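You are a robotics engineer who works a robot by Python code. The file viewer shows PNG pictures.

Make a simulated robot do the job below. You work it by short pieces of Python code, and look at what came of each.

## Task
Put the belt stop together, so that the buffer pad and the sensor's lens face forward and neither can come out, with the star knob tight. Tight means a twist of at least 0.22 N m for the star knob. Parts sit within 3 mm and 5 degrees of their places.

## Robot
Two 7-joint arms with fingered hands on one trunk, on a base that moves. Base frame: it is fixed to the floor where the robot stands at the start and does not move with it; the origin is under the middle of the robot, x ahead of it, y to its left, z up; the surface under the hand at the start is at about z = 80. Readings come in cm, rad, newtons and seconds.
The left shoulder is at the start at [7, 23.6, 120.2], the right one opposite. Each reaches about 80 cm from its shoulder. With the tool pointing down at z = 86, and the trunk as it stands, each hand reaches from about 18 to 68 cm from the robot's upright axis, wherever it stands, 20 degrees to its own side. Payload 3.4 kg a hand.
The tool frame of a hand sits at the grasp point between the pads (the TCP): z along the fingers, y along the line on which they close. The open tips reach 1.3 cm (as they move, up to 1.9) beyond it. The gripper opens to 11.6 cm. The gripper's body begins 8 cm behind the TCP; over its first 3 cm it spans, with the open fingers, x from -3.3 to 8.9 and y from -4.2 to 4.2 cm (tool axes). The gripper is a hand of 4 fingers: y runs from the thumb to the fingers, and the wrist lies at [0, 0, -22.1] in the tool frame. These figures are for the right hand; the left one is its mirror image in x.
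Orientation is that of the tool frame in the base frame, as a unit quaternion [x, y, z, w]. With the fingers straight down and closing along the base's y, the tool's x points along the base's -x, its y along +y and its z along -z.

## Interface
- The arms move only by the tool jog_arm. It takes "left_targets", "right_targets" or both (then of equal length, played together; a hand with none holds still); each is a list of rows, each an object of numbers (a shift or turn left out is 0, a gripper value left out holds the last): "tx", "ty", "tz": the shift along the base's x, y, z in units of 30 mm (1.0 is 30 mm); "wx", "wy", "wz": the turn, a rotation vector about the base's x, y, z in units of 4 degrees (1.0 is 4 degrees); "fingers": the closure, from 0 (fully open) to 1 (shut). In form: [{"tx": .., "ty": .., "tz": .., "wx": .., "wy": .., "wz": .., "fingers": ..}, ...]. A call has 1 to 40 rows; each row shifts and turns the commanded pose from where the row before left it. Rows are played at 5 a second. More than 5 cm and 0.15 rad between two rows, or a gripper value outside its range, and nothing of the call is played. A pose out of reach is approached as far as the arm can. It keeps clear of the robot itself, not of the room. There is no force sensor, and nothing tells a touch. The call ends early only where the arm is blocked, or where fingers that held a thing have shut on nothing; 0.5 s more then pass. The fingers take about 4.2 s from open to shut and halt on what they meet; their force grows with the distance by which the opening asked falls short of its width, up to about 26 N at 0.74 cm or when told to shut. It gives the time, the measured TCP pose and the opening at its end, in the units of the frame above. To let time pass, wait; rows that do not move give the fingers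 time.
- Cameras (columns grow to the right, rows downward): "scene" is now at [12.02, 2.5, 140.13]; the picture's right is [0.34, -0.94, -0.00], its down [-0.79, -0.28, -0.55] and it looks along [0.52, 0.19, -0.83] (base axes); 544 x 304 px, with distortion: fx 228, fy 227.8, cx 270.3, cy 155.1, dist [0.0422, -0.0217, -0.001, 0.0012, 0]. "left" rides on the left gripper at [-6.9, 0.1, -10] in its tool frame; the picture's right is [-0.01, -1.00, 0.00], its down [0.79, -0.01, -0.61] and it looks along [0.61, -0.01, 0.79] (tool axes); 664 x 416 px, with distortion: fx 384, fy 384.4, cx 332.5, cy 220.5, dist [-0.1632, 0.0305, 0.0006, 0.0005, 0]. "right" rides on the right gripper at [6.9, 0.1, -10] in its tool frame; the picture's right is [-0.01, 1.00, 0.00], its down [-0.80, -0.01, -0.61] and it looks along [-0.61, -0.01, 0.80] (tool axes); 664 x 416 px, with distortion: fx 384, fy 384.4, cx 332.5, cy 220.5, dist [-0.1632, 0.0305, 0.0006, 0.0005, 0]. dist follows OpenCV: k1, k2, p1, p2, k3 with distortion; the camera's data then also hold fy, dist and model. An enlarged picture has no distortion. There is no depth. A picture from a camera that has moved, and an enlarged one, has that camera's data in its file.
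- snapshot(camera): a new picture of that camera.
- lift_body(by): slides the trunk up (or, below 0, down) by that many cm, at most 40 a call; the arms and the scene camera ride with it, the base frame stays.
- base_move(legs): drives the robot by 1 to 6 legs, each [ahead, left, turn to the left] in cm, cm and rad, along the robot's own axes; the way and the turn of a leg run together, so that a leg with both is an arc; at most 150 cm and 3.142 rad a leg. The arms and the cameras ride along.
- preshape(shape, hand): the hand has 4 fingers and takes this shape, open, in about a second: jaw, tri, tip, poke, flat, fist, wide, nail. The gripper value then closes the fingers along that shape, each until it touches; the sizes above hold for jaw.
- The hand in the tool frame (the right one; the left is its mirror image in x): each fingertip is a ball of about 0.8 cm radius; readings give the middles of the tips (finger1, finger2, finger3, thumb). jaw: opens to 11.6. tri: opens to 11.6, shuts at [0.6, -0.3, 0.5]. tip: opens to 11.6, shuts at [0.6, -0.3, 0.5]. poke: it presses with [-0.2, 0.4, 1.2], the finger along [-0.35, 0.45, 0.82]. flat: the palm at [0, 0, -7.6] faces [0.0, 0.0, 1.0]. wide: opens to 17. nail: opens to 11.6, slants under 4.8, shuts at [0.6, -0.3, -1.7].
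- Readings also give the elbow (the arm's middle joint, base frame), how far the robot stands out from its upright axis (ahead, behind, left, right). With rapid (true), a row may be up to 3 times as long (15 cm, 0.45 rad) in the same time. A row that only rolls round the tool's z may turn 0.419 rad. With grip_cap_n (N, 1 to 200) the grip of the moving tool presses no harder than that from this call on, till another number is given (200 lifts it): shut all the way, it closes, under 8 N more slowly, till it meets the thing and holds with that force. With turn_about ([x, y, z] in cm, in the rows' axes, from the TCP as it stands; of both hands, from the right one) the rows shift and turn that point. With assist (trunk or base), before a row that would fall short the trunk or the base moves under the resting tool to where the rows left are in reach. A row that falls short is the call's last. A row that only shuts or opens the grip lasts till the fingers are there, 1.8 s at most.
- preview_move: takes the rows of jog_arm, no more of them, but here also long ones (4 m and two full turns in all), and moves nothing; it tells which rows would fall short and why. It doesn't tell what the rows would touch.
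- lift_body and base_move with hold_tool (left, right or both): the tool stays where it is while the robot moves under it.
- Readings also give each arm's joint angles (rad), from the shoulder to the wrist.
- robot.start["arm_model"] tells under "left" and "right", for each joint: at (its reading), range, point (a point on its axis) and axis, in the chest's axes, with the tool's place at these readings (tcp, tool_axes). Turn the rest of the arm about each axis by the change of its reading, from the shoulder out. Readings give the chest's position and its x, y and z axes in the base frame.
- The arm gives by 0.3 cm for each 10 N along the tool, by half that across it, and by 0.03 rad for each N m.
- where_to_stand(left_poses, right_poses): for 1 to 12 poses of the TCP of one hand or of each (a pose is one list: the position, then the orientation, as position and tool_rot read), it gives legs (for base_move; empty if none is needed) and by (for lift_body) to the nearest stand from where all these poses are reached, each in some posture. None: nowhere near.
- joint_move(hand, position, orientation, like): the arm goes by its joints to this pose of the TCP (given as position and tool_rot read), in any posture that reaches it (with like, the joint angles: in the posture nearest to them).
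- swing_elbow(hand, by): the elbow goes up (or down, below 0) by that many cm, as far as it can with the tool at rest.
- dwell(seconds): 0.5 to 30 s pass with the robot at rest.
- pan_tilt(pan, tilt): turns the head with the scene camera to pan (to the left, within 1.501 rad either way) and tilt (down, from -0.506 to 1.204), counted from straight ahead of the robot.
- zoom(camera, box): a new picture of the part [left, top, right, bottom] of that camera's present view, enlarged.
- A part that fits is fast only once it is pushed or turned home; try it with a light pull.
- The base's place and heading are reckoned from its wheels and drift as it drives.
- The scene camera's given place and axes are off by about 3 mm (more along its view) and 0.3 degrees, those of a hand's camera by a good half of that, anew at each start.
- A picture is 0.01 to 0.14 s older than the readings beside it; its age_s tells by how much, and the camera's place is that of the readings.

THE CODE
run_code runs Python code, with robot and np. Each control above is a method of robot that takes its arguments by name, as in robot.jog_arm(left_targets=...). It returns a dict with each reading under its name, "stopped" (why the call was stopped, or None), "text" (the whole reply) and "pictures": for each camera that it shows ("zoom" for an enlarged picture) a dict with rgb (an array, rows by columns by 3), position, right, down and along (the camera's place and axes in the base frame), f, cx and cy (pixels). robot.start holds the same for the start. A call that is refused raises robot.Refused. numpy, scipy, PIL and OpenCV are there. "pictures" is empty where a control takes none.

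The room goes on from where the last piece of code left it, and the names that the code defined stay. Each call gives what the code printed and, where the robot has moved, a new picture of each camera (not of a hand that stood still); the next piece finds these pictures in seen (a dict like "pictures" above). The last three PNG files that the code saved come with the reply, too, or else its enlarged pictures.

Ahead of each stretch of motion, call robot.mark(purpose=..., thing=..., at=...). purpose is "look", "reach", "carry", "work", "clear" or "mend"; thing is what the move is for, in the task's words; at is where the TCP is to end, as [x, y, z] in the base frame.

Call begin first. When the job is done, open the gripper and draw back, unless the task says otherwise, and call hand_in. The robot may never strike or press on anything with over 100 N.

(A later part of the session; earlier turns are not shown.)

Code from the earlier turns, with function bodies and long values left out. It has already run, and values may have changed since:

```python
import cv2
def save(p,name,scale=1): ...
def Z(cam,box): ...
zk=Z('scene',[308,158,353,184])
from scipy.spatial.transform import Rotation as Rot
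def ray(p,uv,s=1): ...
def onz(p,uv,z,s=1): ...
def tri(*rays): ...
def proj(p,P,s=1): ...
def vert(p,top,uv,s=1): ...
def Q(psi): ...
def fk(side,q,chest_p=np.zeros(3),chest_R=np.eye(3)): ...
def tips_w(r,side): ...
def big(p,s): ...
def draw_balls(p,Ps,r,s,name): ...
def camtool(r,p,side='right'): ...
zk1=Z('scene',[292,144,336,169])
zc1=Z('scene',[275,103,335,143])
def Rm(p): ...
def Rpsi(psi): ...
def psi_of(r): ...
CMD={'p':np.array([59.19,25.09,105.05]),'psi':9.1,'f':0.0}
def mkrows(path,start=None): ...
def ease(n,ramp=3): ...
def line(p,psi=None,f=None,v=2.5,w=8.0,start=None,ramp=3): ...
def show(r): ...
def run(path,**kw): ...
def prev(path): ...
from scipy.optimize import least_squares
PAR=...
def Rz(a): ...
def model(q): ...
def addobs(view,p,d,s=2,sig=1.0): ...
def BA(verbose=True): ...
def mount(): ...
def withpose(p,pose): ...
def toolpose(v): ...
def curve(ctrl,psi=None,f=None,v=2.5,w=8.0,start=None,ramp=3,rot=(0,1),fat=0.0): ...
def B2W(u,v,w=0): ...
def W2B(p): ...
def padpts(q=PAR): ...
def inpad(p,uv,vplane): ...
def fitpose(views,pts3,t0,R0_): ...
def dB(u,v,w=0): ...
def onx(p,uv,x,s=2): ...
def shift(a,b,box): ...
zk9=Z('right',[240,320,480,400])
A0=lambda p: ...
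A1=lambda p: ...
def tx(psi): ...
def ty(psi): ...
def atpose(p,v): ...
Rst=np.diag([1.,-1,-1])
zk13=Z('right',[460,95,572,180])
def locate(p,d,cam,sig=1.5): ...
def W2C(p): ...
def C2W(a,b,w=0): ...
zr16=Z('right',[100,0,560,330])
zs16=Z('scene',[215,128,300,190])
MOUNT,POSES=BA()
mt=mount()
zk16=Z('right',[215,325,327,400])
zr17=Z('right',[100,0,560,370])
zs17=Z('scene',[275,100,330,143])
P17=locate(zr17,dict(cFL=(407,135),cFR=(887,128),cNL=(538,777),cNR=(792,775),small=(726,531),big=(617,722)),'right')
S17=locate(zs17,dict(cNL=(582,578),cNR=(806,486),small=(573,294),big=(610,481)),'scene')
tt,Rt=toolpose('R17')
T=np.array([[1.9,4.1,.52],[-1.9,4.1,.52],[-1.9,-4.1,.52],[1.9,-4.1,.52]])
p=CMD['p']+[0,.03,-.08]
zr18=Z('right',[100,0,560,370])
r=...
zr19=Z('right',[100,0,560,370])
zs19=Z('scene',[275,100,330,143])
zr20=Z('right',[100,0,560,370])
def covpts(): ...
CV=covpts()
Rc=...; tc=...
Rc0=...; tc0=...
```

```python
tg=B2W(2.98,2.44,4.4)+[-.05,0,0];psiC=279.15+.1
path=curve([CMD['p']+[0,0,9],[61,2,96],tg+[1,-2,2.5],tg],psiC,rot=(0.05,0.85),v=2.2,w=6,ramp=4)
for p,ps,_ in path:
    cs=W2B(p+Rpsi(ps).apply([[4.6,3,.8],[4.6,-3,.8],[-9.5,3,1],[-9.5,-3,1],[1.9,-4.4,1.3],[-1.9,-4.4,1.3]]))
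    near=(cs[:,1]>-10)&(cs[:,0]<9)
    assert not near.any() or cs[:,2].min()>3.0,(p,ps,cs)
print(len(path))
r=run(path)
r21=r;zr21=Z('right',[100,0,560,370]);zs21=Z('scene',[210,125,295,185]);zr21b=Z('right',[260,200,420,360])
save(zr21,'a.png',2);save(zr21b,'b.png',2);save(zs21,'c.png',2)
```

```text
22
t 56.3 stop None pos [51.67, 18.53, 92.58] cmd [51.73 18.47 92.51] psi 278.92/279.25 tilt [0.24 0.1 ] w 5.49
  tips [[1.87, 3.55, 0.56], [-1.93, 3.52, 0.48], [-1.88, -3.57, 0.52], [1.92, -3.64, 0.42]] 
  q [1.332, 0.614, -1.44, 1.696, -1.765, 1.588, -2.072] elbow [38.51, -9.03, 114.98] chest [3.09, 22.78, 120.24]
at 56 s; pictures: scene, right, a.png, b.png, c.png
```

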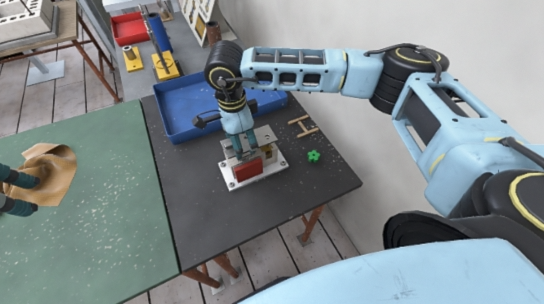

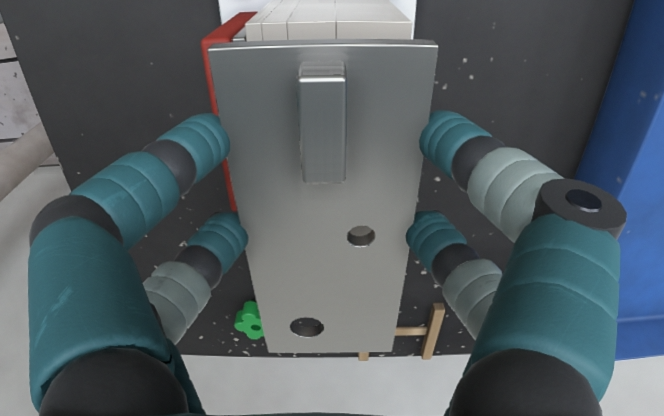

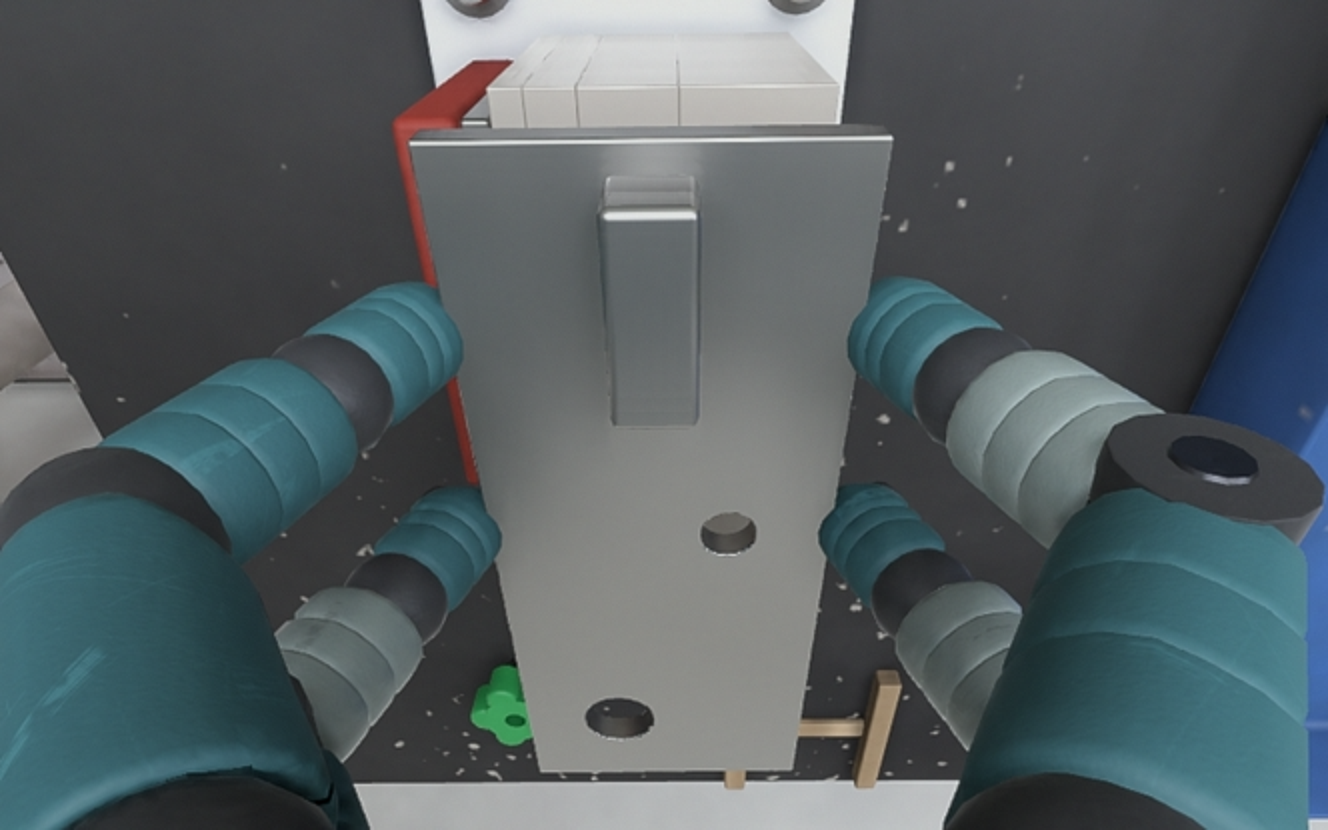

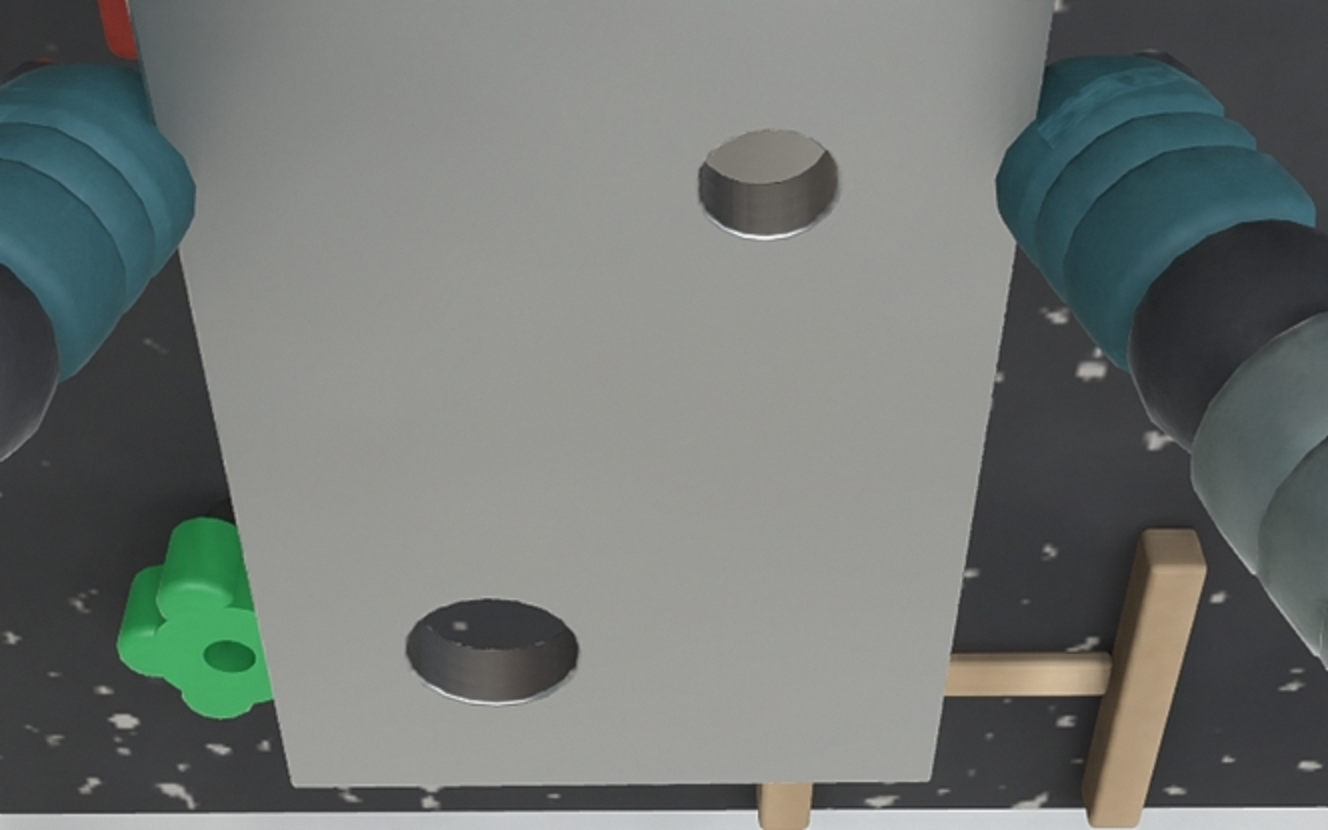

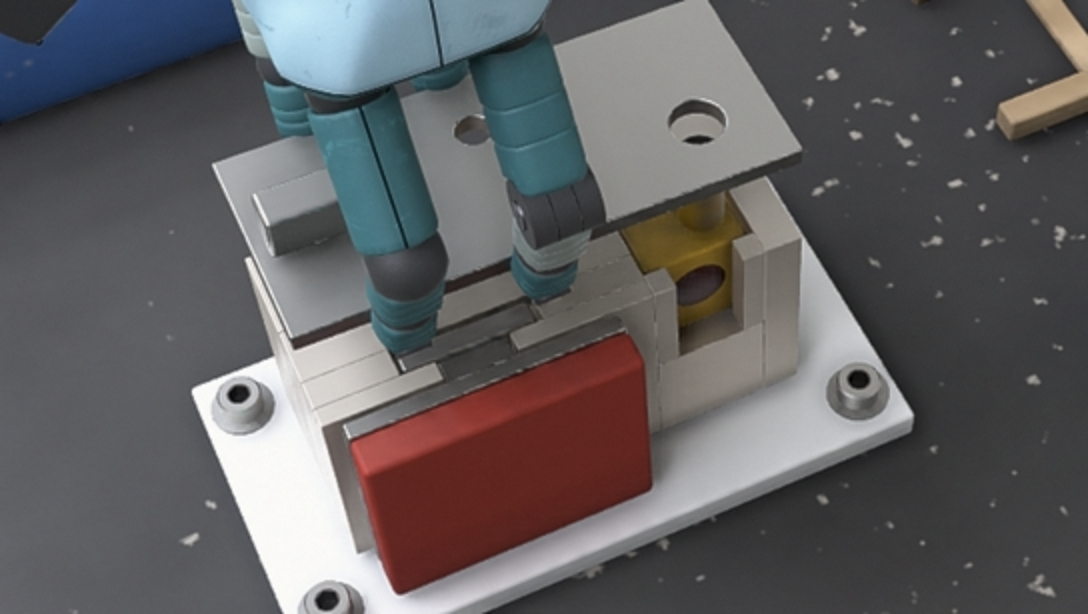

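```python
_model=model
KN=tri(ray(atpose(zk,'S0'),(540,276),2),ray(atpose(zk1,'S1'),(544,265),2),ray(atpose(zk9,'R9'),(276,404),2),ray(atpose(zk13,'R13'),(693,479),2),ray(atpose(zk16,'R16'),(643,619),2));print(KN);KN=KN[0]
def model(q):
    d=_model(q);d['knob']=KN;return d
S16=locate(zs16,dict(BL=(204,221),BR=(651,54),FL=(276,384),FR=(741,201),stud=(433,134),pockBL=(552,171)),'scene')
print('stub',W2B(onz(withpose(zs16,S16),(643,117),PAR['bz']+2.72,2)))
P21=locate(zr21,[(zr21,dict(FL=(487,86),BL=(839,83),seamL=(679,85))),(zr21b,dict(knob=(229,656)))],'right')
S21=locate(zs21,dict(BL=(246,260),FL=(320,427),FR=(802,238),FR0=(798,372),FL0=(357,552),neckRf=(520,348),winLb=(664,267),neckLf=(442,378)),'scene')
va=(withpose(zr21,P21),dict(cFL=(409,141),cFR=(894,135),cNL=(540,772),cNR=(793,770),small=(728,534),big=(619.5,719)))
vb=(withpose(zs21,S21),dict(cFR=(212,163),cFL=(291,337),cNL=(802,151),big=(698,121)))
for vs in ([va],[vb],[va,vb]):
    tc,Rc=fitpose(vs,CV,B2W(3,0,4.2),Rz(99.15));print(W2B(tc),W2B(tc+Rc@(np.array(CV['small'])-[0,0,.5])),W2B(tc+Rc@(np.array(CV['big'])-[0,0,.5])))
```

```text
(array([48.42, -2.26, 82.8 ]), [0.018, 0.023, 0.015, 0.02, 0.023])
locate rms 0.7614832019473116 [ 0.12 -0.26 -0.14  0.11  0.26 -0.23]
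stub [ 1.98 -4.87  2.72]
locate rms 0.4962224777840952 [-1.32 -1.13 -0.06 -0.22  0.13 -0.8 ]
locate rms 1.0642955231698186 [ 0.09 -0.39 -0.29 -0.07  0.13 -0.  ]
rms 0.5274011744174623 rot [ 1.28  0.11 -0.02]
[2.87 0.12 4.23] [4.08 0.63 3.74] [ 1.87 -4.76  3.62]
rms 0.6296394553003039 rot [ 1.65  0.3  -0.03]
[2.8  0.15 4.35] [4.01 0.67 3.85] [ 1.8  -4.72  3.71]
rms 0.720278425593627 rot [ 1.41  0.17 -0.05]
[2.87 0.13 4.25] [4.08 0.64 3.75] [ 1.87 -4.75  3.63]
at 56 s; pictures: none, as the robot has not moved
```

```python
p=CMD['p']+dB(.10,-.14,0)
r=run([(p+[0,0,-.35],CMD['psi'],None),(p+[0,0,-.75],CMD['psi'],None),(p+[0,0,-1.1],CMD['psi'],None)])
r22=r;zr22=Z('right',[100,0,560,370]);zs22=Z('scene',[235,125,285,160]);zr22b=Z('right',[260,200,420,360])
save(zr22,'a.png',2);save(zr22b,'b.png',2);save(zs22,'c.png',2)
```

```text
t 57.3 stop None pos [51.83, 18.41, 91.43] cmd [51.85 18.34 91.41] psi 278.92/279.25 tilt [0.24 0.1 ] w 5.49
  tips [[1.87, 3.55, 0.56], [-1.93, 3.52, 0.48], [-1.88, -3.57, 0.52], [1.92, -3.64, 0.42]] 
  q [1.312, 0.616, -1.45, 1.684, -1.782, 1.566, -2.082] elbow [38.4, -9.4, 114.51] chest [3.08, 22.77, 120.24]
at 57 s; pictures: scene, right, a.png, b.png, c.png
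```

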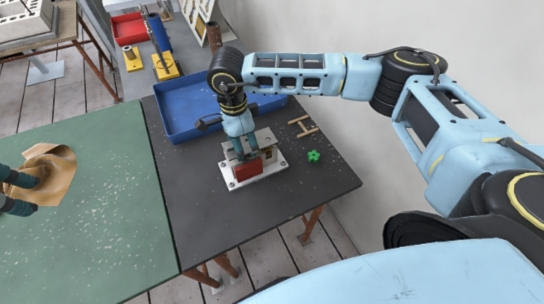

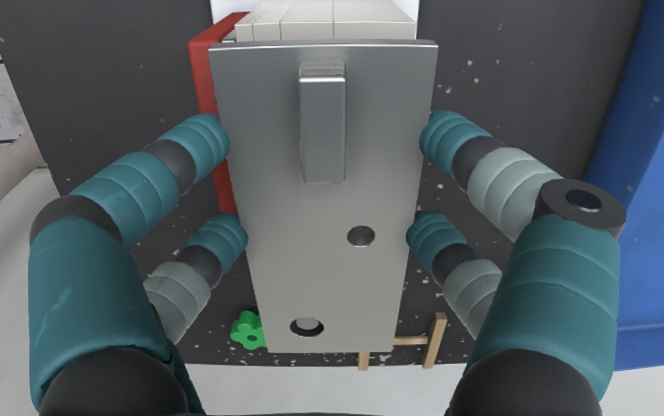

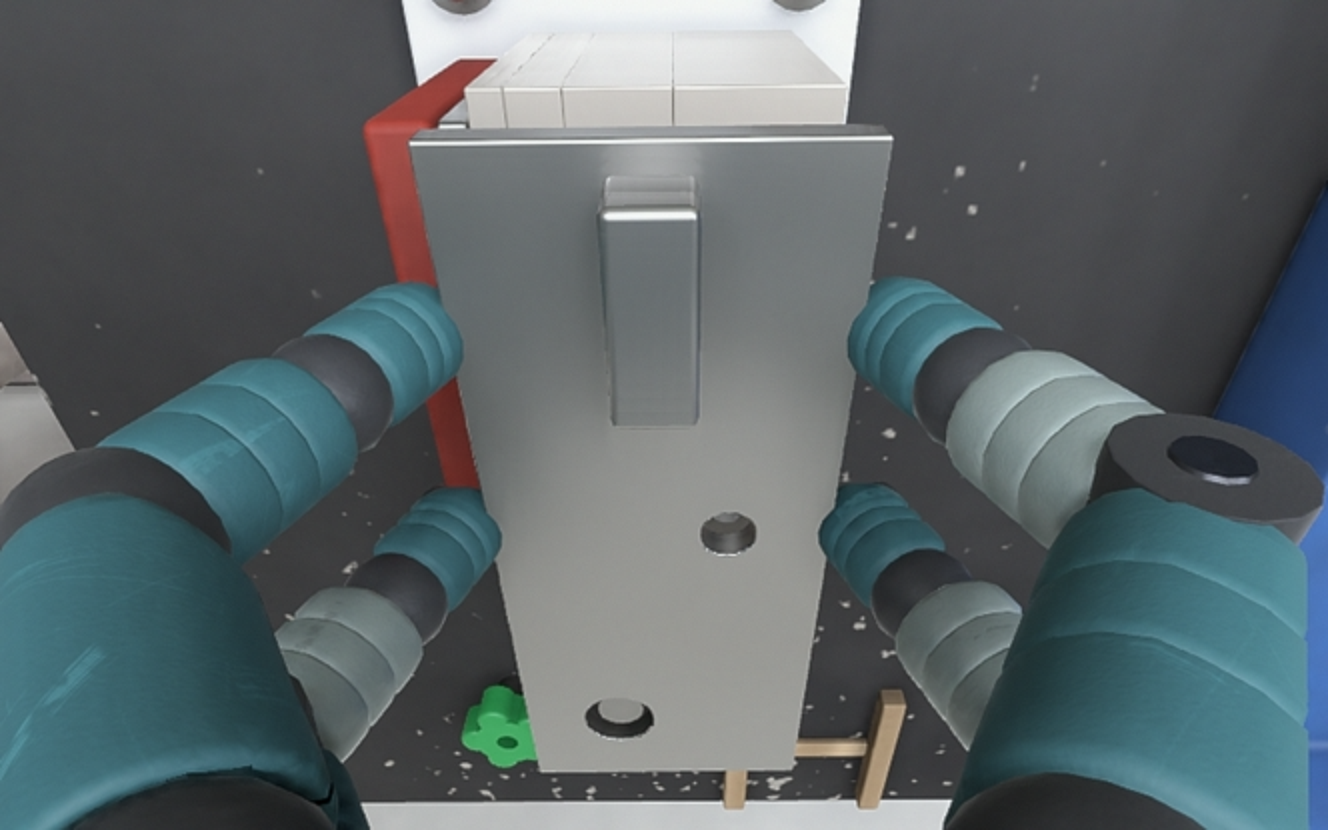

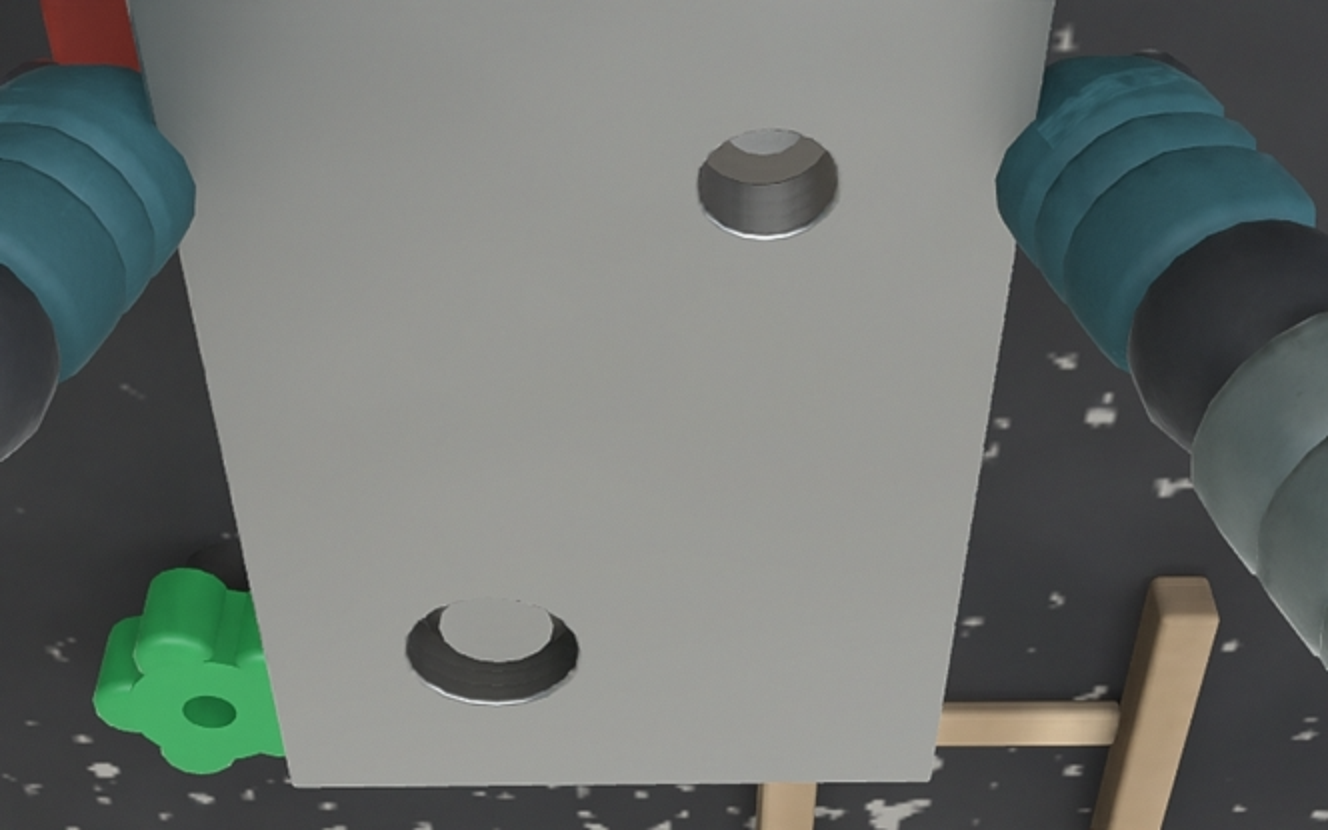

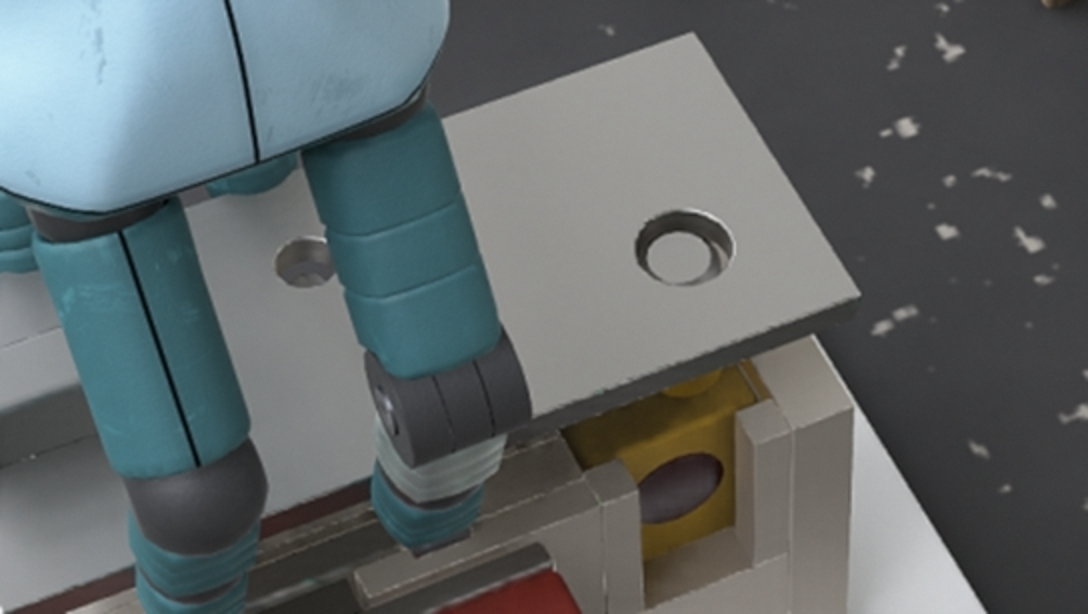

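```python
r=run(line(CMD['p']+[0,0,-2.08],v=0.55,ramp=2))
r23=r;zr23=Z('right',[100,0,560,370]);zs23=Z('scene',[215,130,285,178])
save(zr23,'a.png',2);save(zs23,'c.png',2)
```

```text
t 58.6 stop None pos [51.95, 18.45, 89.35] cmd [51.85 18.34 89.33] psi 278.92/279.25 tilt [0.24 0.1 ] w 5.49
  tips [[1.87, 3.55, 0.56], [-1.93, 3.52, 0.48], [-1.88, -3.57, 0.52], [1.92, -3.64, 0.42]] 
  q [1.281, 0.609, -1.471, 1.665, -1.812, 1.527, -2.089] elbow [38.29, -8.88, 113.51] chest [3.09, 22.77, 120.24]
at 59 s; pictures: scene, right, a.png, c.png
```

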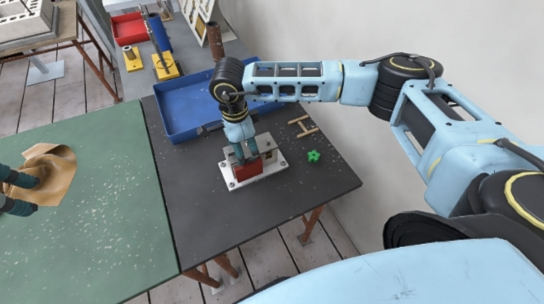

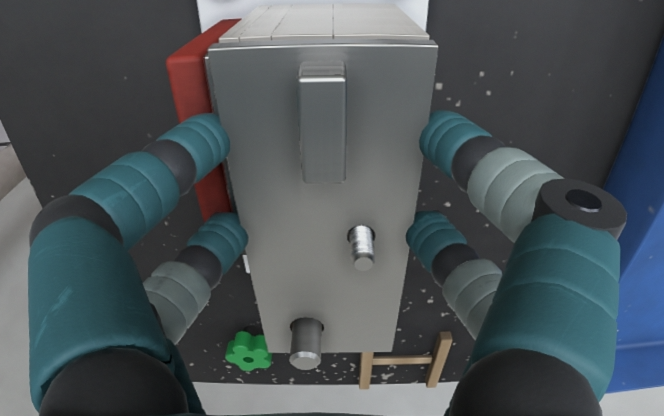

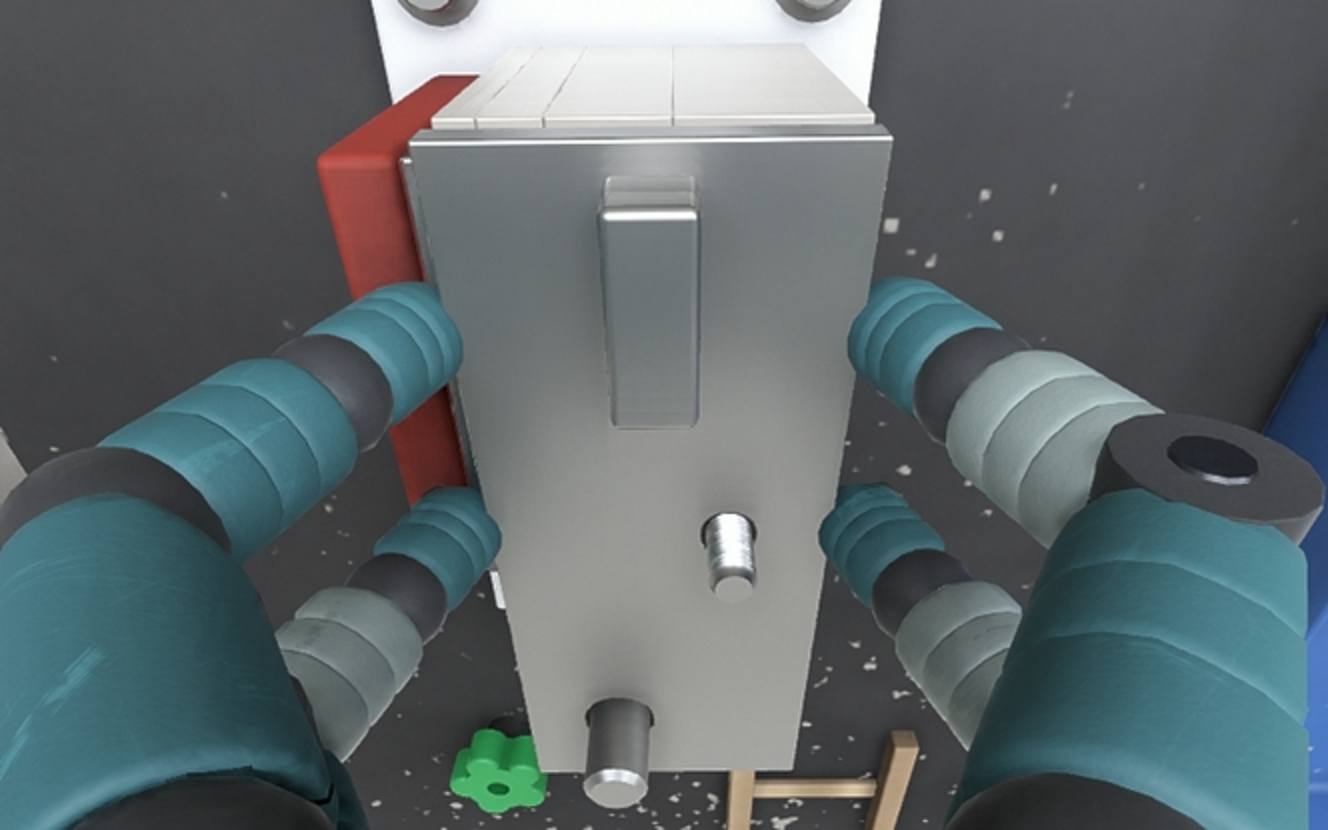

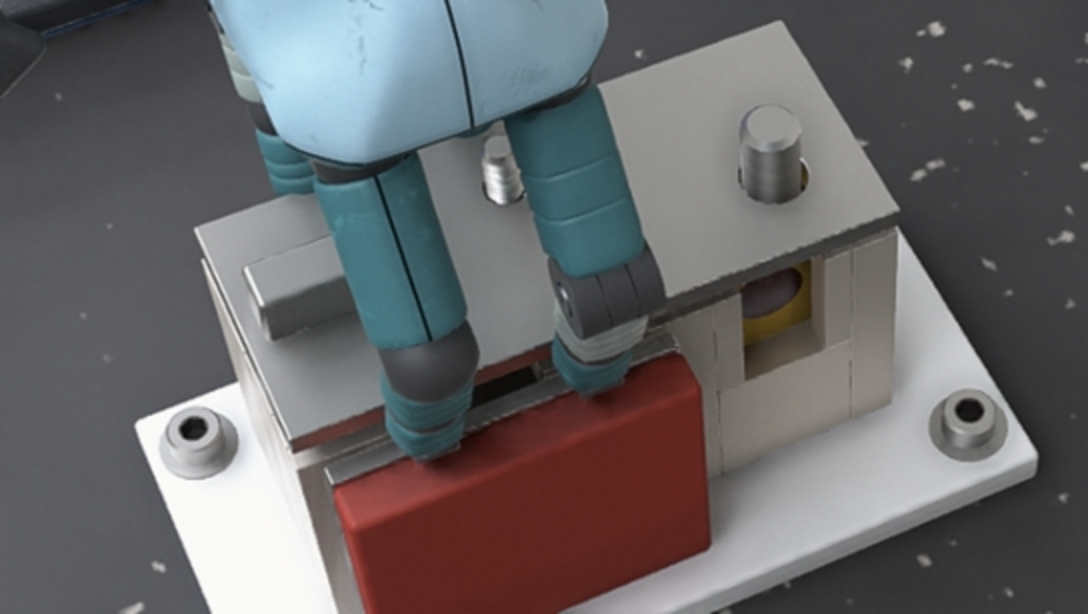

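```python
robot.mark(purpose='clear',thing='cover plate',at=(CMD['p']+[0,0,4]).round(2).tolist())
p=CMD['p']
r=run([(p,CMD['psi'],0.50),(p,CMD['psi'],0.47),(p,CMD['psi'],0.42)])
r24=r;zr24=Z('right',[100,0,560,385]);zs24=Z('scene',[215,130,285,178])
save(zr24,'a.png',2);save(zs24,'b.png',2)
# top views of the knob
def ortho(p,c,z,half=2.6,n=520,ang=0):
    g=(np.arange(n)+.5)/n*2*half-half;X,Y=np.meshgrid(g,-g)
    Pw=np.c_[X.ravel(),Y.ravel(),np.zeros(n*n)]@Rz(ang).T+[c[0],c[1],z]
    uv=proj(p,Pw).astype(np.float32).reshape(n,n,2);return cv2.remap(p['rgb'],uv[...,0],uv[...,1],cv2.INTER_CUBIC)
ims=[ortho(atpose(zk13,'R13'),KN,KN[2]),ortho(atpose(zk,'S0'),KN,KN[2])]
def lobes(im,a0,rc=1.4,rl=.6,half=2.6,c=(0,0)):
    n=im.shape[0];k=n/2/half
    for i in range(5):
        a=np.radians(a0+72*i);cv2.circle(im,(int(n/2+k*(c[0]+rc*np.cos(a))),int(n/2-k*(c[1]+rc*np.sin(a)))),int(k*rl),(255,0,0),1,cv2.LINE_AA)
    cv2.circle(im,(int(n/2+k*c[0]),int(n/2-k*c[1])),int(k*.45),(255,0,0),1,cv2.LINE_AA);return im
save(np.hstack([lobes(i,50) for i in ims]),'c.png')
```

```text
t 59.8 stop None pos [51.92, 18.43, 89.39] cmd [51.85 18.34 89.33] psi 278.92/279.25 tilt [0.22 0.26] w 6.69
  tips [[1.98, 4.11, 0.54], [-1.94, 4.14, 0.54], [-1.84, -4.11, 0.53], [1.86, -4.25, 0.47]] 
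  q [1.283, 0.607, -1.473, 1.665, -1.812, 1.527, -2.089] elbow [38.29, -8.88, 113.51] chest [2.94, 22.69, 120.2]
at 60 s; pictures: scene, right, a.png, b.png, c.png
```

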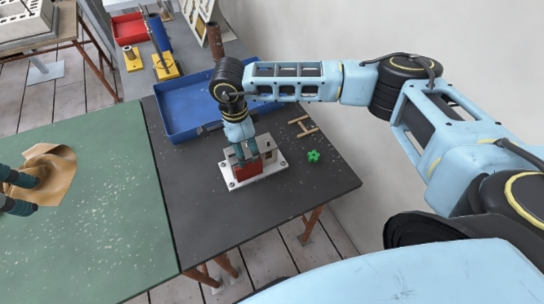

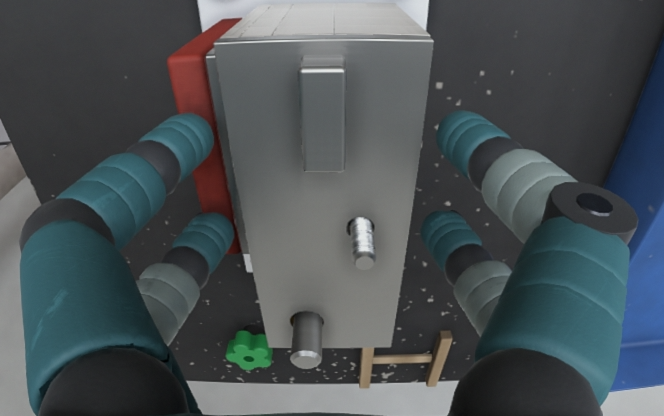

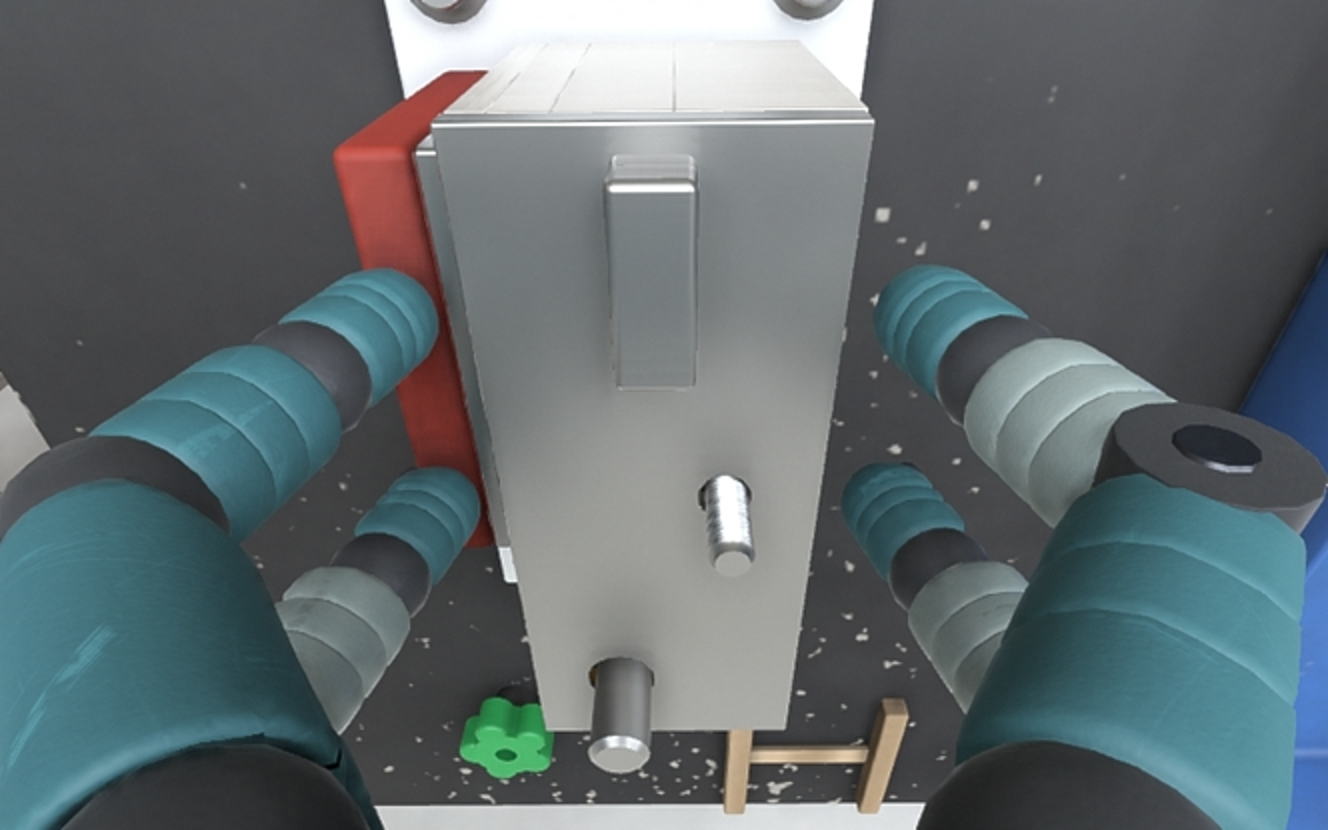

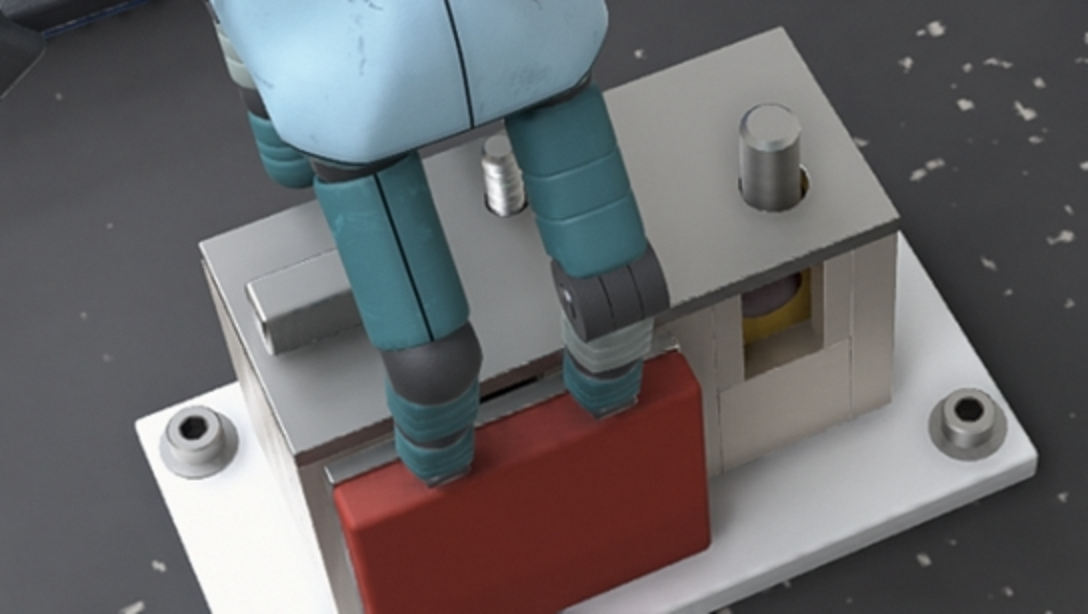

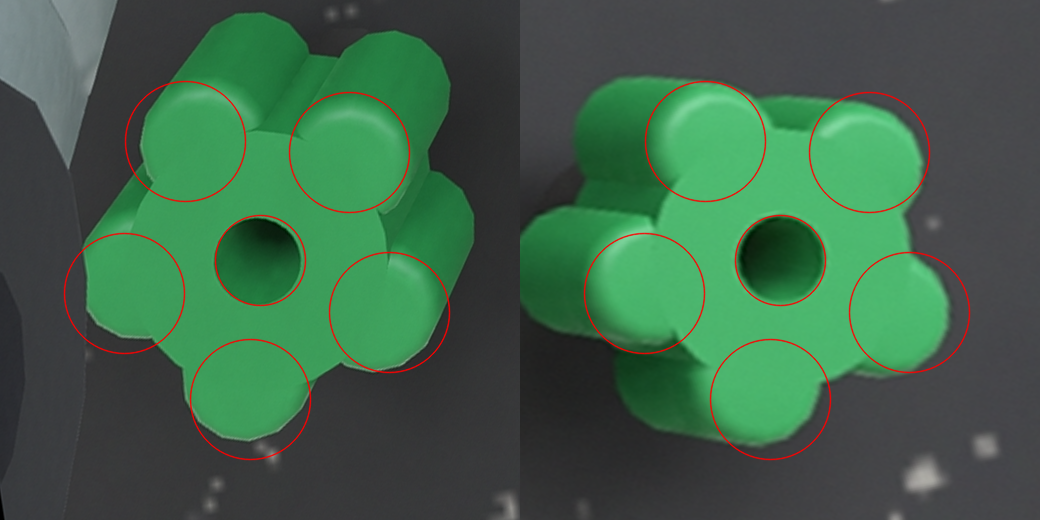

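```python
for a,b in [((621,341),(409,159)),((694,340),(447,149))]:
    Pq,e=tri(ray(atpose(zr16,'R16'),a,2),ray(atpose(zc1,'S1'),b,2));print('tab',W2C(Pq),e)
psiK=265.5
g=KN-0.1*tx(psiK)+[0,0,-.12]
robot.mark(purpose='reach',thing='star knob',at=g.round(2).tolist())
path=curve([CMD['p']+[0,0,7],[50.5,12,98],g+[0,0,12],g+[0,0,3.0]],psiK,f=0.69,fat=0.25,v=2.8)
print(np.array([W2B(x[0]) for x in path]))
for p,ps,_ in path:
    cs=W2B(p+Rpsi(ps).apply([[x,y,1.3] for x in(1.9,-1.9) for y in (-4,-2.6,2.6,4)]))
    assert not ((np.linalg.norm(cs[:,:2]-[1.98,-4.87],axis=1)<2.5)&(cs[:,2]<3.6)).any()
r=run(path)
r25=r;zr25=Z('right',[190,70,470,290]);zs25=Z('scene',[290,130,340,170])
save(zr25,'a.png',2);save(zs25,'b.png',2)
```

```text
tab [3.66 0.53 1.38] [0.012, 0.012]
tab [ 3.64 -0.5   1.26] [0.038, 0.038]
[[  3.02   2.28   1.92]
 [  2.95   2.09   3.19]
 [  2.71   1.44   4.77]
 [  2.32   0.36   5.99]
 [  1.79  -1.12   6.84]
 [  1.16  -2.95   7.31]
 [  0.44  -5.05   7.42]
 [ -0.33  -7.34   7.15]
 [ -1.12  -9.71   6.51]
 [ -1.88 -12.03   5.49]
 [ -2.57 -14.16   4.09]
 [ -3.13 -15.92   2.31]
 [ -3.52 -17.13   0.14]
 [ -3.64 -17.53  -1.53]
 [ -3.66 -17.59  -2.43]]
t 63.4 stop None pos [48.46, -2.32, 85.67] cmd [48.41 -2.36 85.68] psi 265.38/265.50 tilt [ 0.16 -0.17] w 3.45
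  tips [[1.91, 2.56, 0.55], [-1.96, 2.58, 0.58], [-1.92, -2.63, 0.51], [1.9, -2.56, 0.49]] 
  q [1.11, 1.269, -1.445, 1.953, -1.815, 1.332, -2.196] elbow [27.38, -23.0, 116.09] chest [2.92, 22.67, 120.23]
at 63 s; pictures: scene, right, a.png, b.png
```

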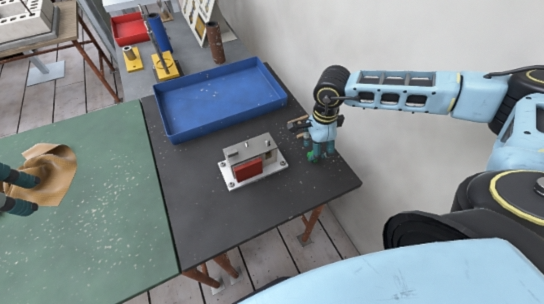

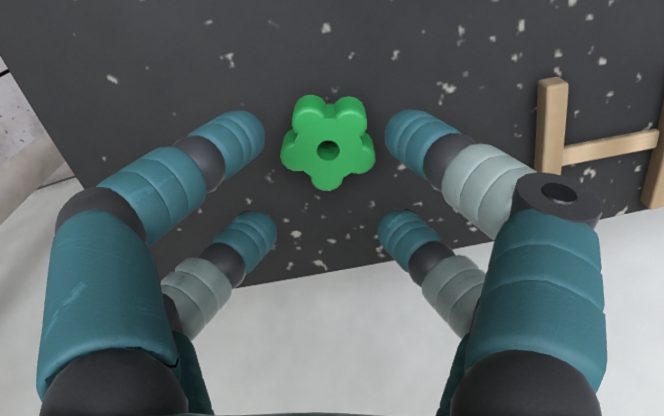

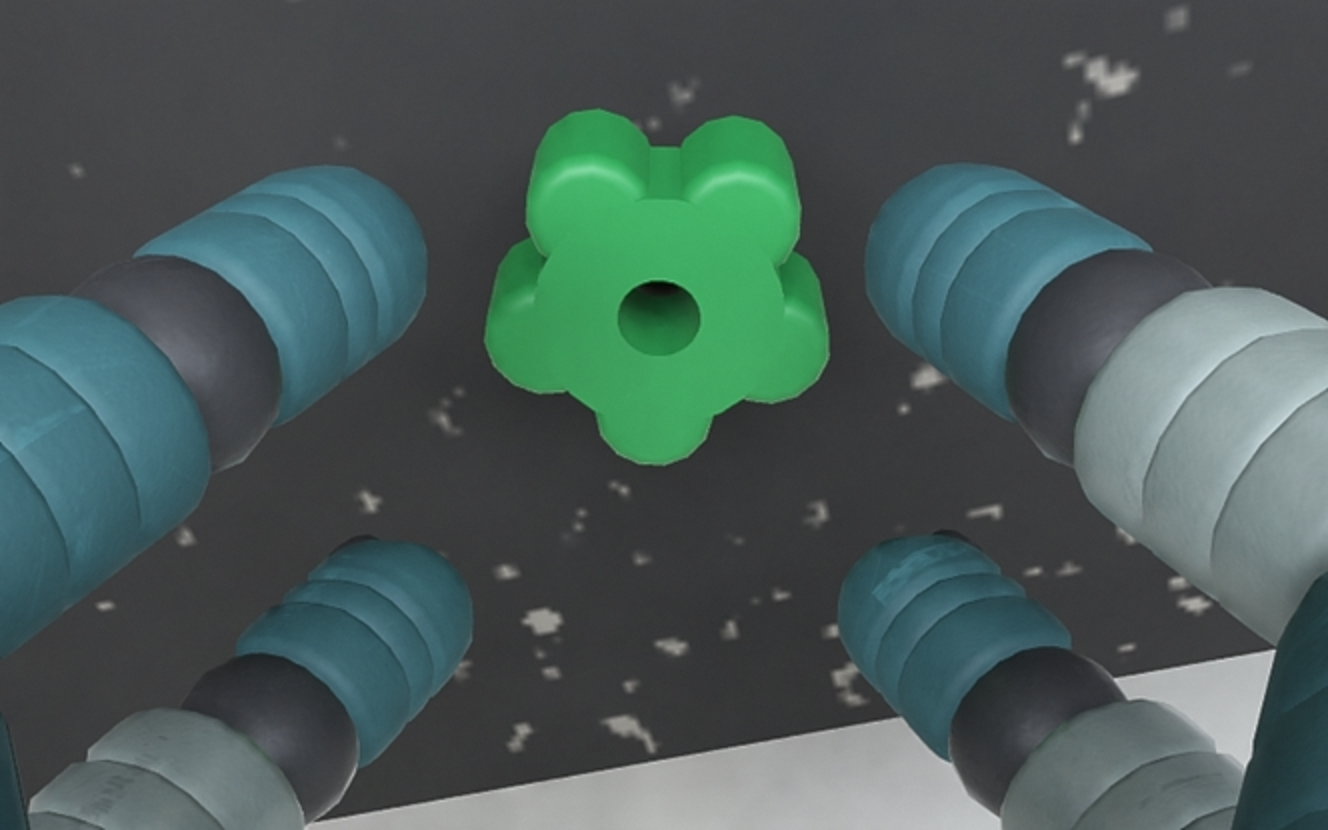

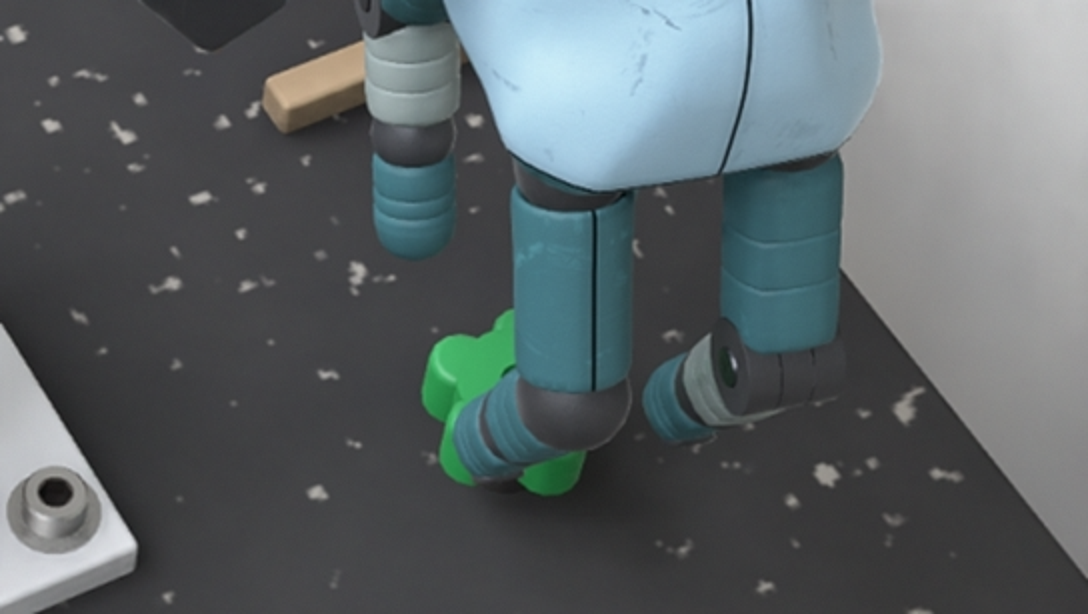

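```python
from scipy.optimize import minimize
from scipy import ndimage as ndi
def greenmask(rgb):
    h=cv2.cvtColor(cv2.GaussianBlur(rgb,(0,0),.6),cv2.COLOR_RGB2HSV).astype(int)
    g=(h[...,0]>55)&(h[...,0]<80)&(h[...,1]>95)&(h[...,2]>25)
    l,n=ndi.label(g);g=l==(np.argmax(np.bincount(l.ravel())[1:])+1);g=ndi.binary_fill_holes(g)
    teal=(h[...,0]>=84)&(h[...,0]<105)&(h[...,1]>70)
    return g,ndi.binary_dilation(ndi.binary_opening(teal,iterations=2),iterations=5)
KG=dict(rc=1.25,rl=.63,h=1.55,f=.1)
def knob_sd(x,o,D,g):
    # signed distance of rays to the knob (lobes as finite cylinders); x = centre of top, yaw, two tilts; z up
    R=Rot.from_rotvec([x[4],x[5],0]).as_matrix()@Rz(np.degrees(x[3]));oo=(o-x[:3])@R;dd=D@R
    a=oo[:2]+dd[:,:2]*((-g['f']-oo[2])/dd[:,2])[:,None];b=oo[:2]+dd[:,:2]*((-g['h']-oo[2])/dd[:,2])[:,None]
    out=[]
    for c,rr in [((g['rc']*np.cos(k*2*np.pi/5),g['rc']*np.sin(k*2*np.pi/5)),g['rl']) for k in range(5)]+[((0,0),1.31)]:
        t=np.clip(((np.array(c)-a)*(b-a)).sum(1)/((b-a)**2).sum(1),0,1);out.append(np.linalg.norm(a+t[:,None]*(b-a)-c,axis=1)-rr)
    return np.min(out,0)
def knob_rays(p):
    g,teal=greenmask(p['rgb']);c=max(cv2.findContours(g.astype(np.uint8),cv2.RETR_EXTERNAL,cv2.CHAIN_APPROX_NONE)[0],key=len)[:,0]
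    c=c[~teal[c[:,1],c[:,0]]]
    return p['along']+np.outer((c[:,0]-p['cx'])/p['f'],p['right'])+np.outer((c[:,1]-p['cy'])/p['f'],p['down'])
FL=np.diag([1.,-1,-1])  # tool frame flipped so that z is up: X = tool x, Y = -tool y
def upcam(p): return withpose(p,(FL@mt[0],FL@mt[1]))
def fit_knob(p,x0,tilt_sig=.003,z_sig=1.):
    D=knob_rays(p);x0=np.array(x0,float)
    s=least_squares(lambda x:np.r_[knob_sd(x,p['position'],D,KG)/.03/3,x[4:]/tilt_sig,(x[2]-x0[2])/z_sig],x0,loss='soft_l1')
    return s.x,np.sqrt((s.fun[:-3]**2).mean())*.09,len(D)
pu=upcam(zr25);D=knob_rays(pu);c0=onz(pu,(658.5,317.5),-2.87,2);print(c0)
s=least_squares(lambda y:knob_sd(np.r_[c0,y[0],0,0],pu['position'],D,dict(rc=y[1],rl=y[2],h=y[3],f=y[4])),[np.pi,1.25,.63,1.55,.1],loss='soft_l1',f_scale=.03)
print(np.degrees(s.x[0]),s.x[1:].round(3).tolist(),np.sqrt((s.fun**2).mean()));KG=dict(zip(['rc','rl','h','f'],s.x[1:]))
x,e,n=fit_knob(pu,np.r_[c0,np.pi,0,0]);print(x[:3],np.degrees(x[3:]),e,n)
```

```text
[ 0.03 -0.05 -2.87]
176.69009436557906 [1.239, 0.65, 1.394, 0.161] 0.022523970083573798
[ 0.04 -0.05 -2.85] [176.71  -0.03   0.  ] 0.02209850438170916 540
at 63 s; pictures: none, as the robot has not moved
```

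```python
p=CMD['p']-0.06*tx(psiK)+0.05*ty(psiK)+[0,0,-2.98]
r=run(line(p,CMD['psi']-3.4,0.77,v=1.0,ramp=2))
zr26=Z('right',[190,70,470,290]);x,e,n=fit_knob(upcam(zr26),[.1,0,.1,np.pi,0,0]);print(x[:3],np.degrees(x[3:]),e,n)
save(zr26,'a.png',2)
if abs(x[0]-.1)<.1 and abs(x[1])<.08:
    p=CMD['p'];r=run([(p,CMD['psi'],1.0),(p,CMD['psi'],None)],grip_cap_n=10)
    zr27=Z('right',[190,70,470,290]);x,e,n=fit_knob(upcam(zr27),[.1,0,.1,np.pi,0,0],tilt_sig=.05);print(x[:3],np.degrees(x[3:]),e,n)
    zs27=Z('scene',[290,130,340,170]);save(zr27,'b.png',2);save(zs27,'c.png',2)
```

```text
t 64.7 stop None pos [48.56, -2.34, 82.75] cmd [48.46 -2.42 82.7 ] psi 261.97/262.10 tilt [ 0. -0.] w 2.67
  tips [[1.97, 2.08, 0.41], [-1.9, 2.05, 0.49], [-1.87, -2.02, 0.45], [1.98, -2.17, 0.49]] 
  q [1.117, 1.232, -1.534, 1.902, -1.85, 1.251, -2.128] elbow [27.47, -22.45, 115.24] chest [2.92, 22.67, 120.21]
[-0.01  0.08  0.16] [180.29  -0.01  -0.01] 0.025835376303707934 550
at 65 s; pictures: scene, right, a.png
```

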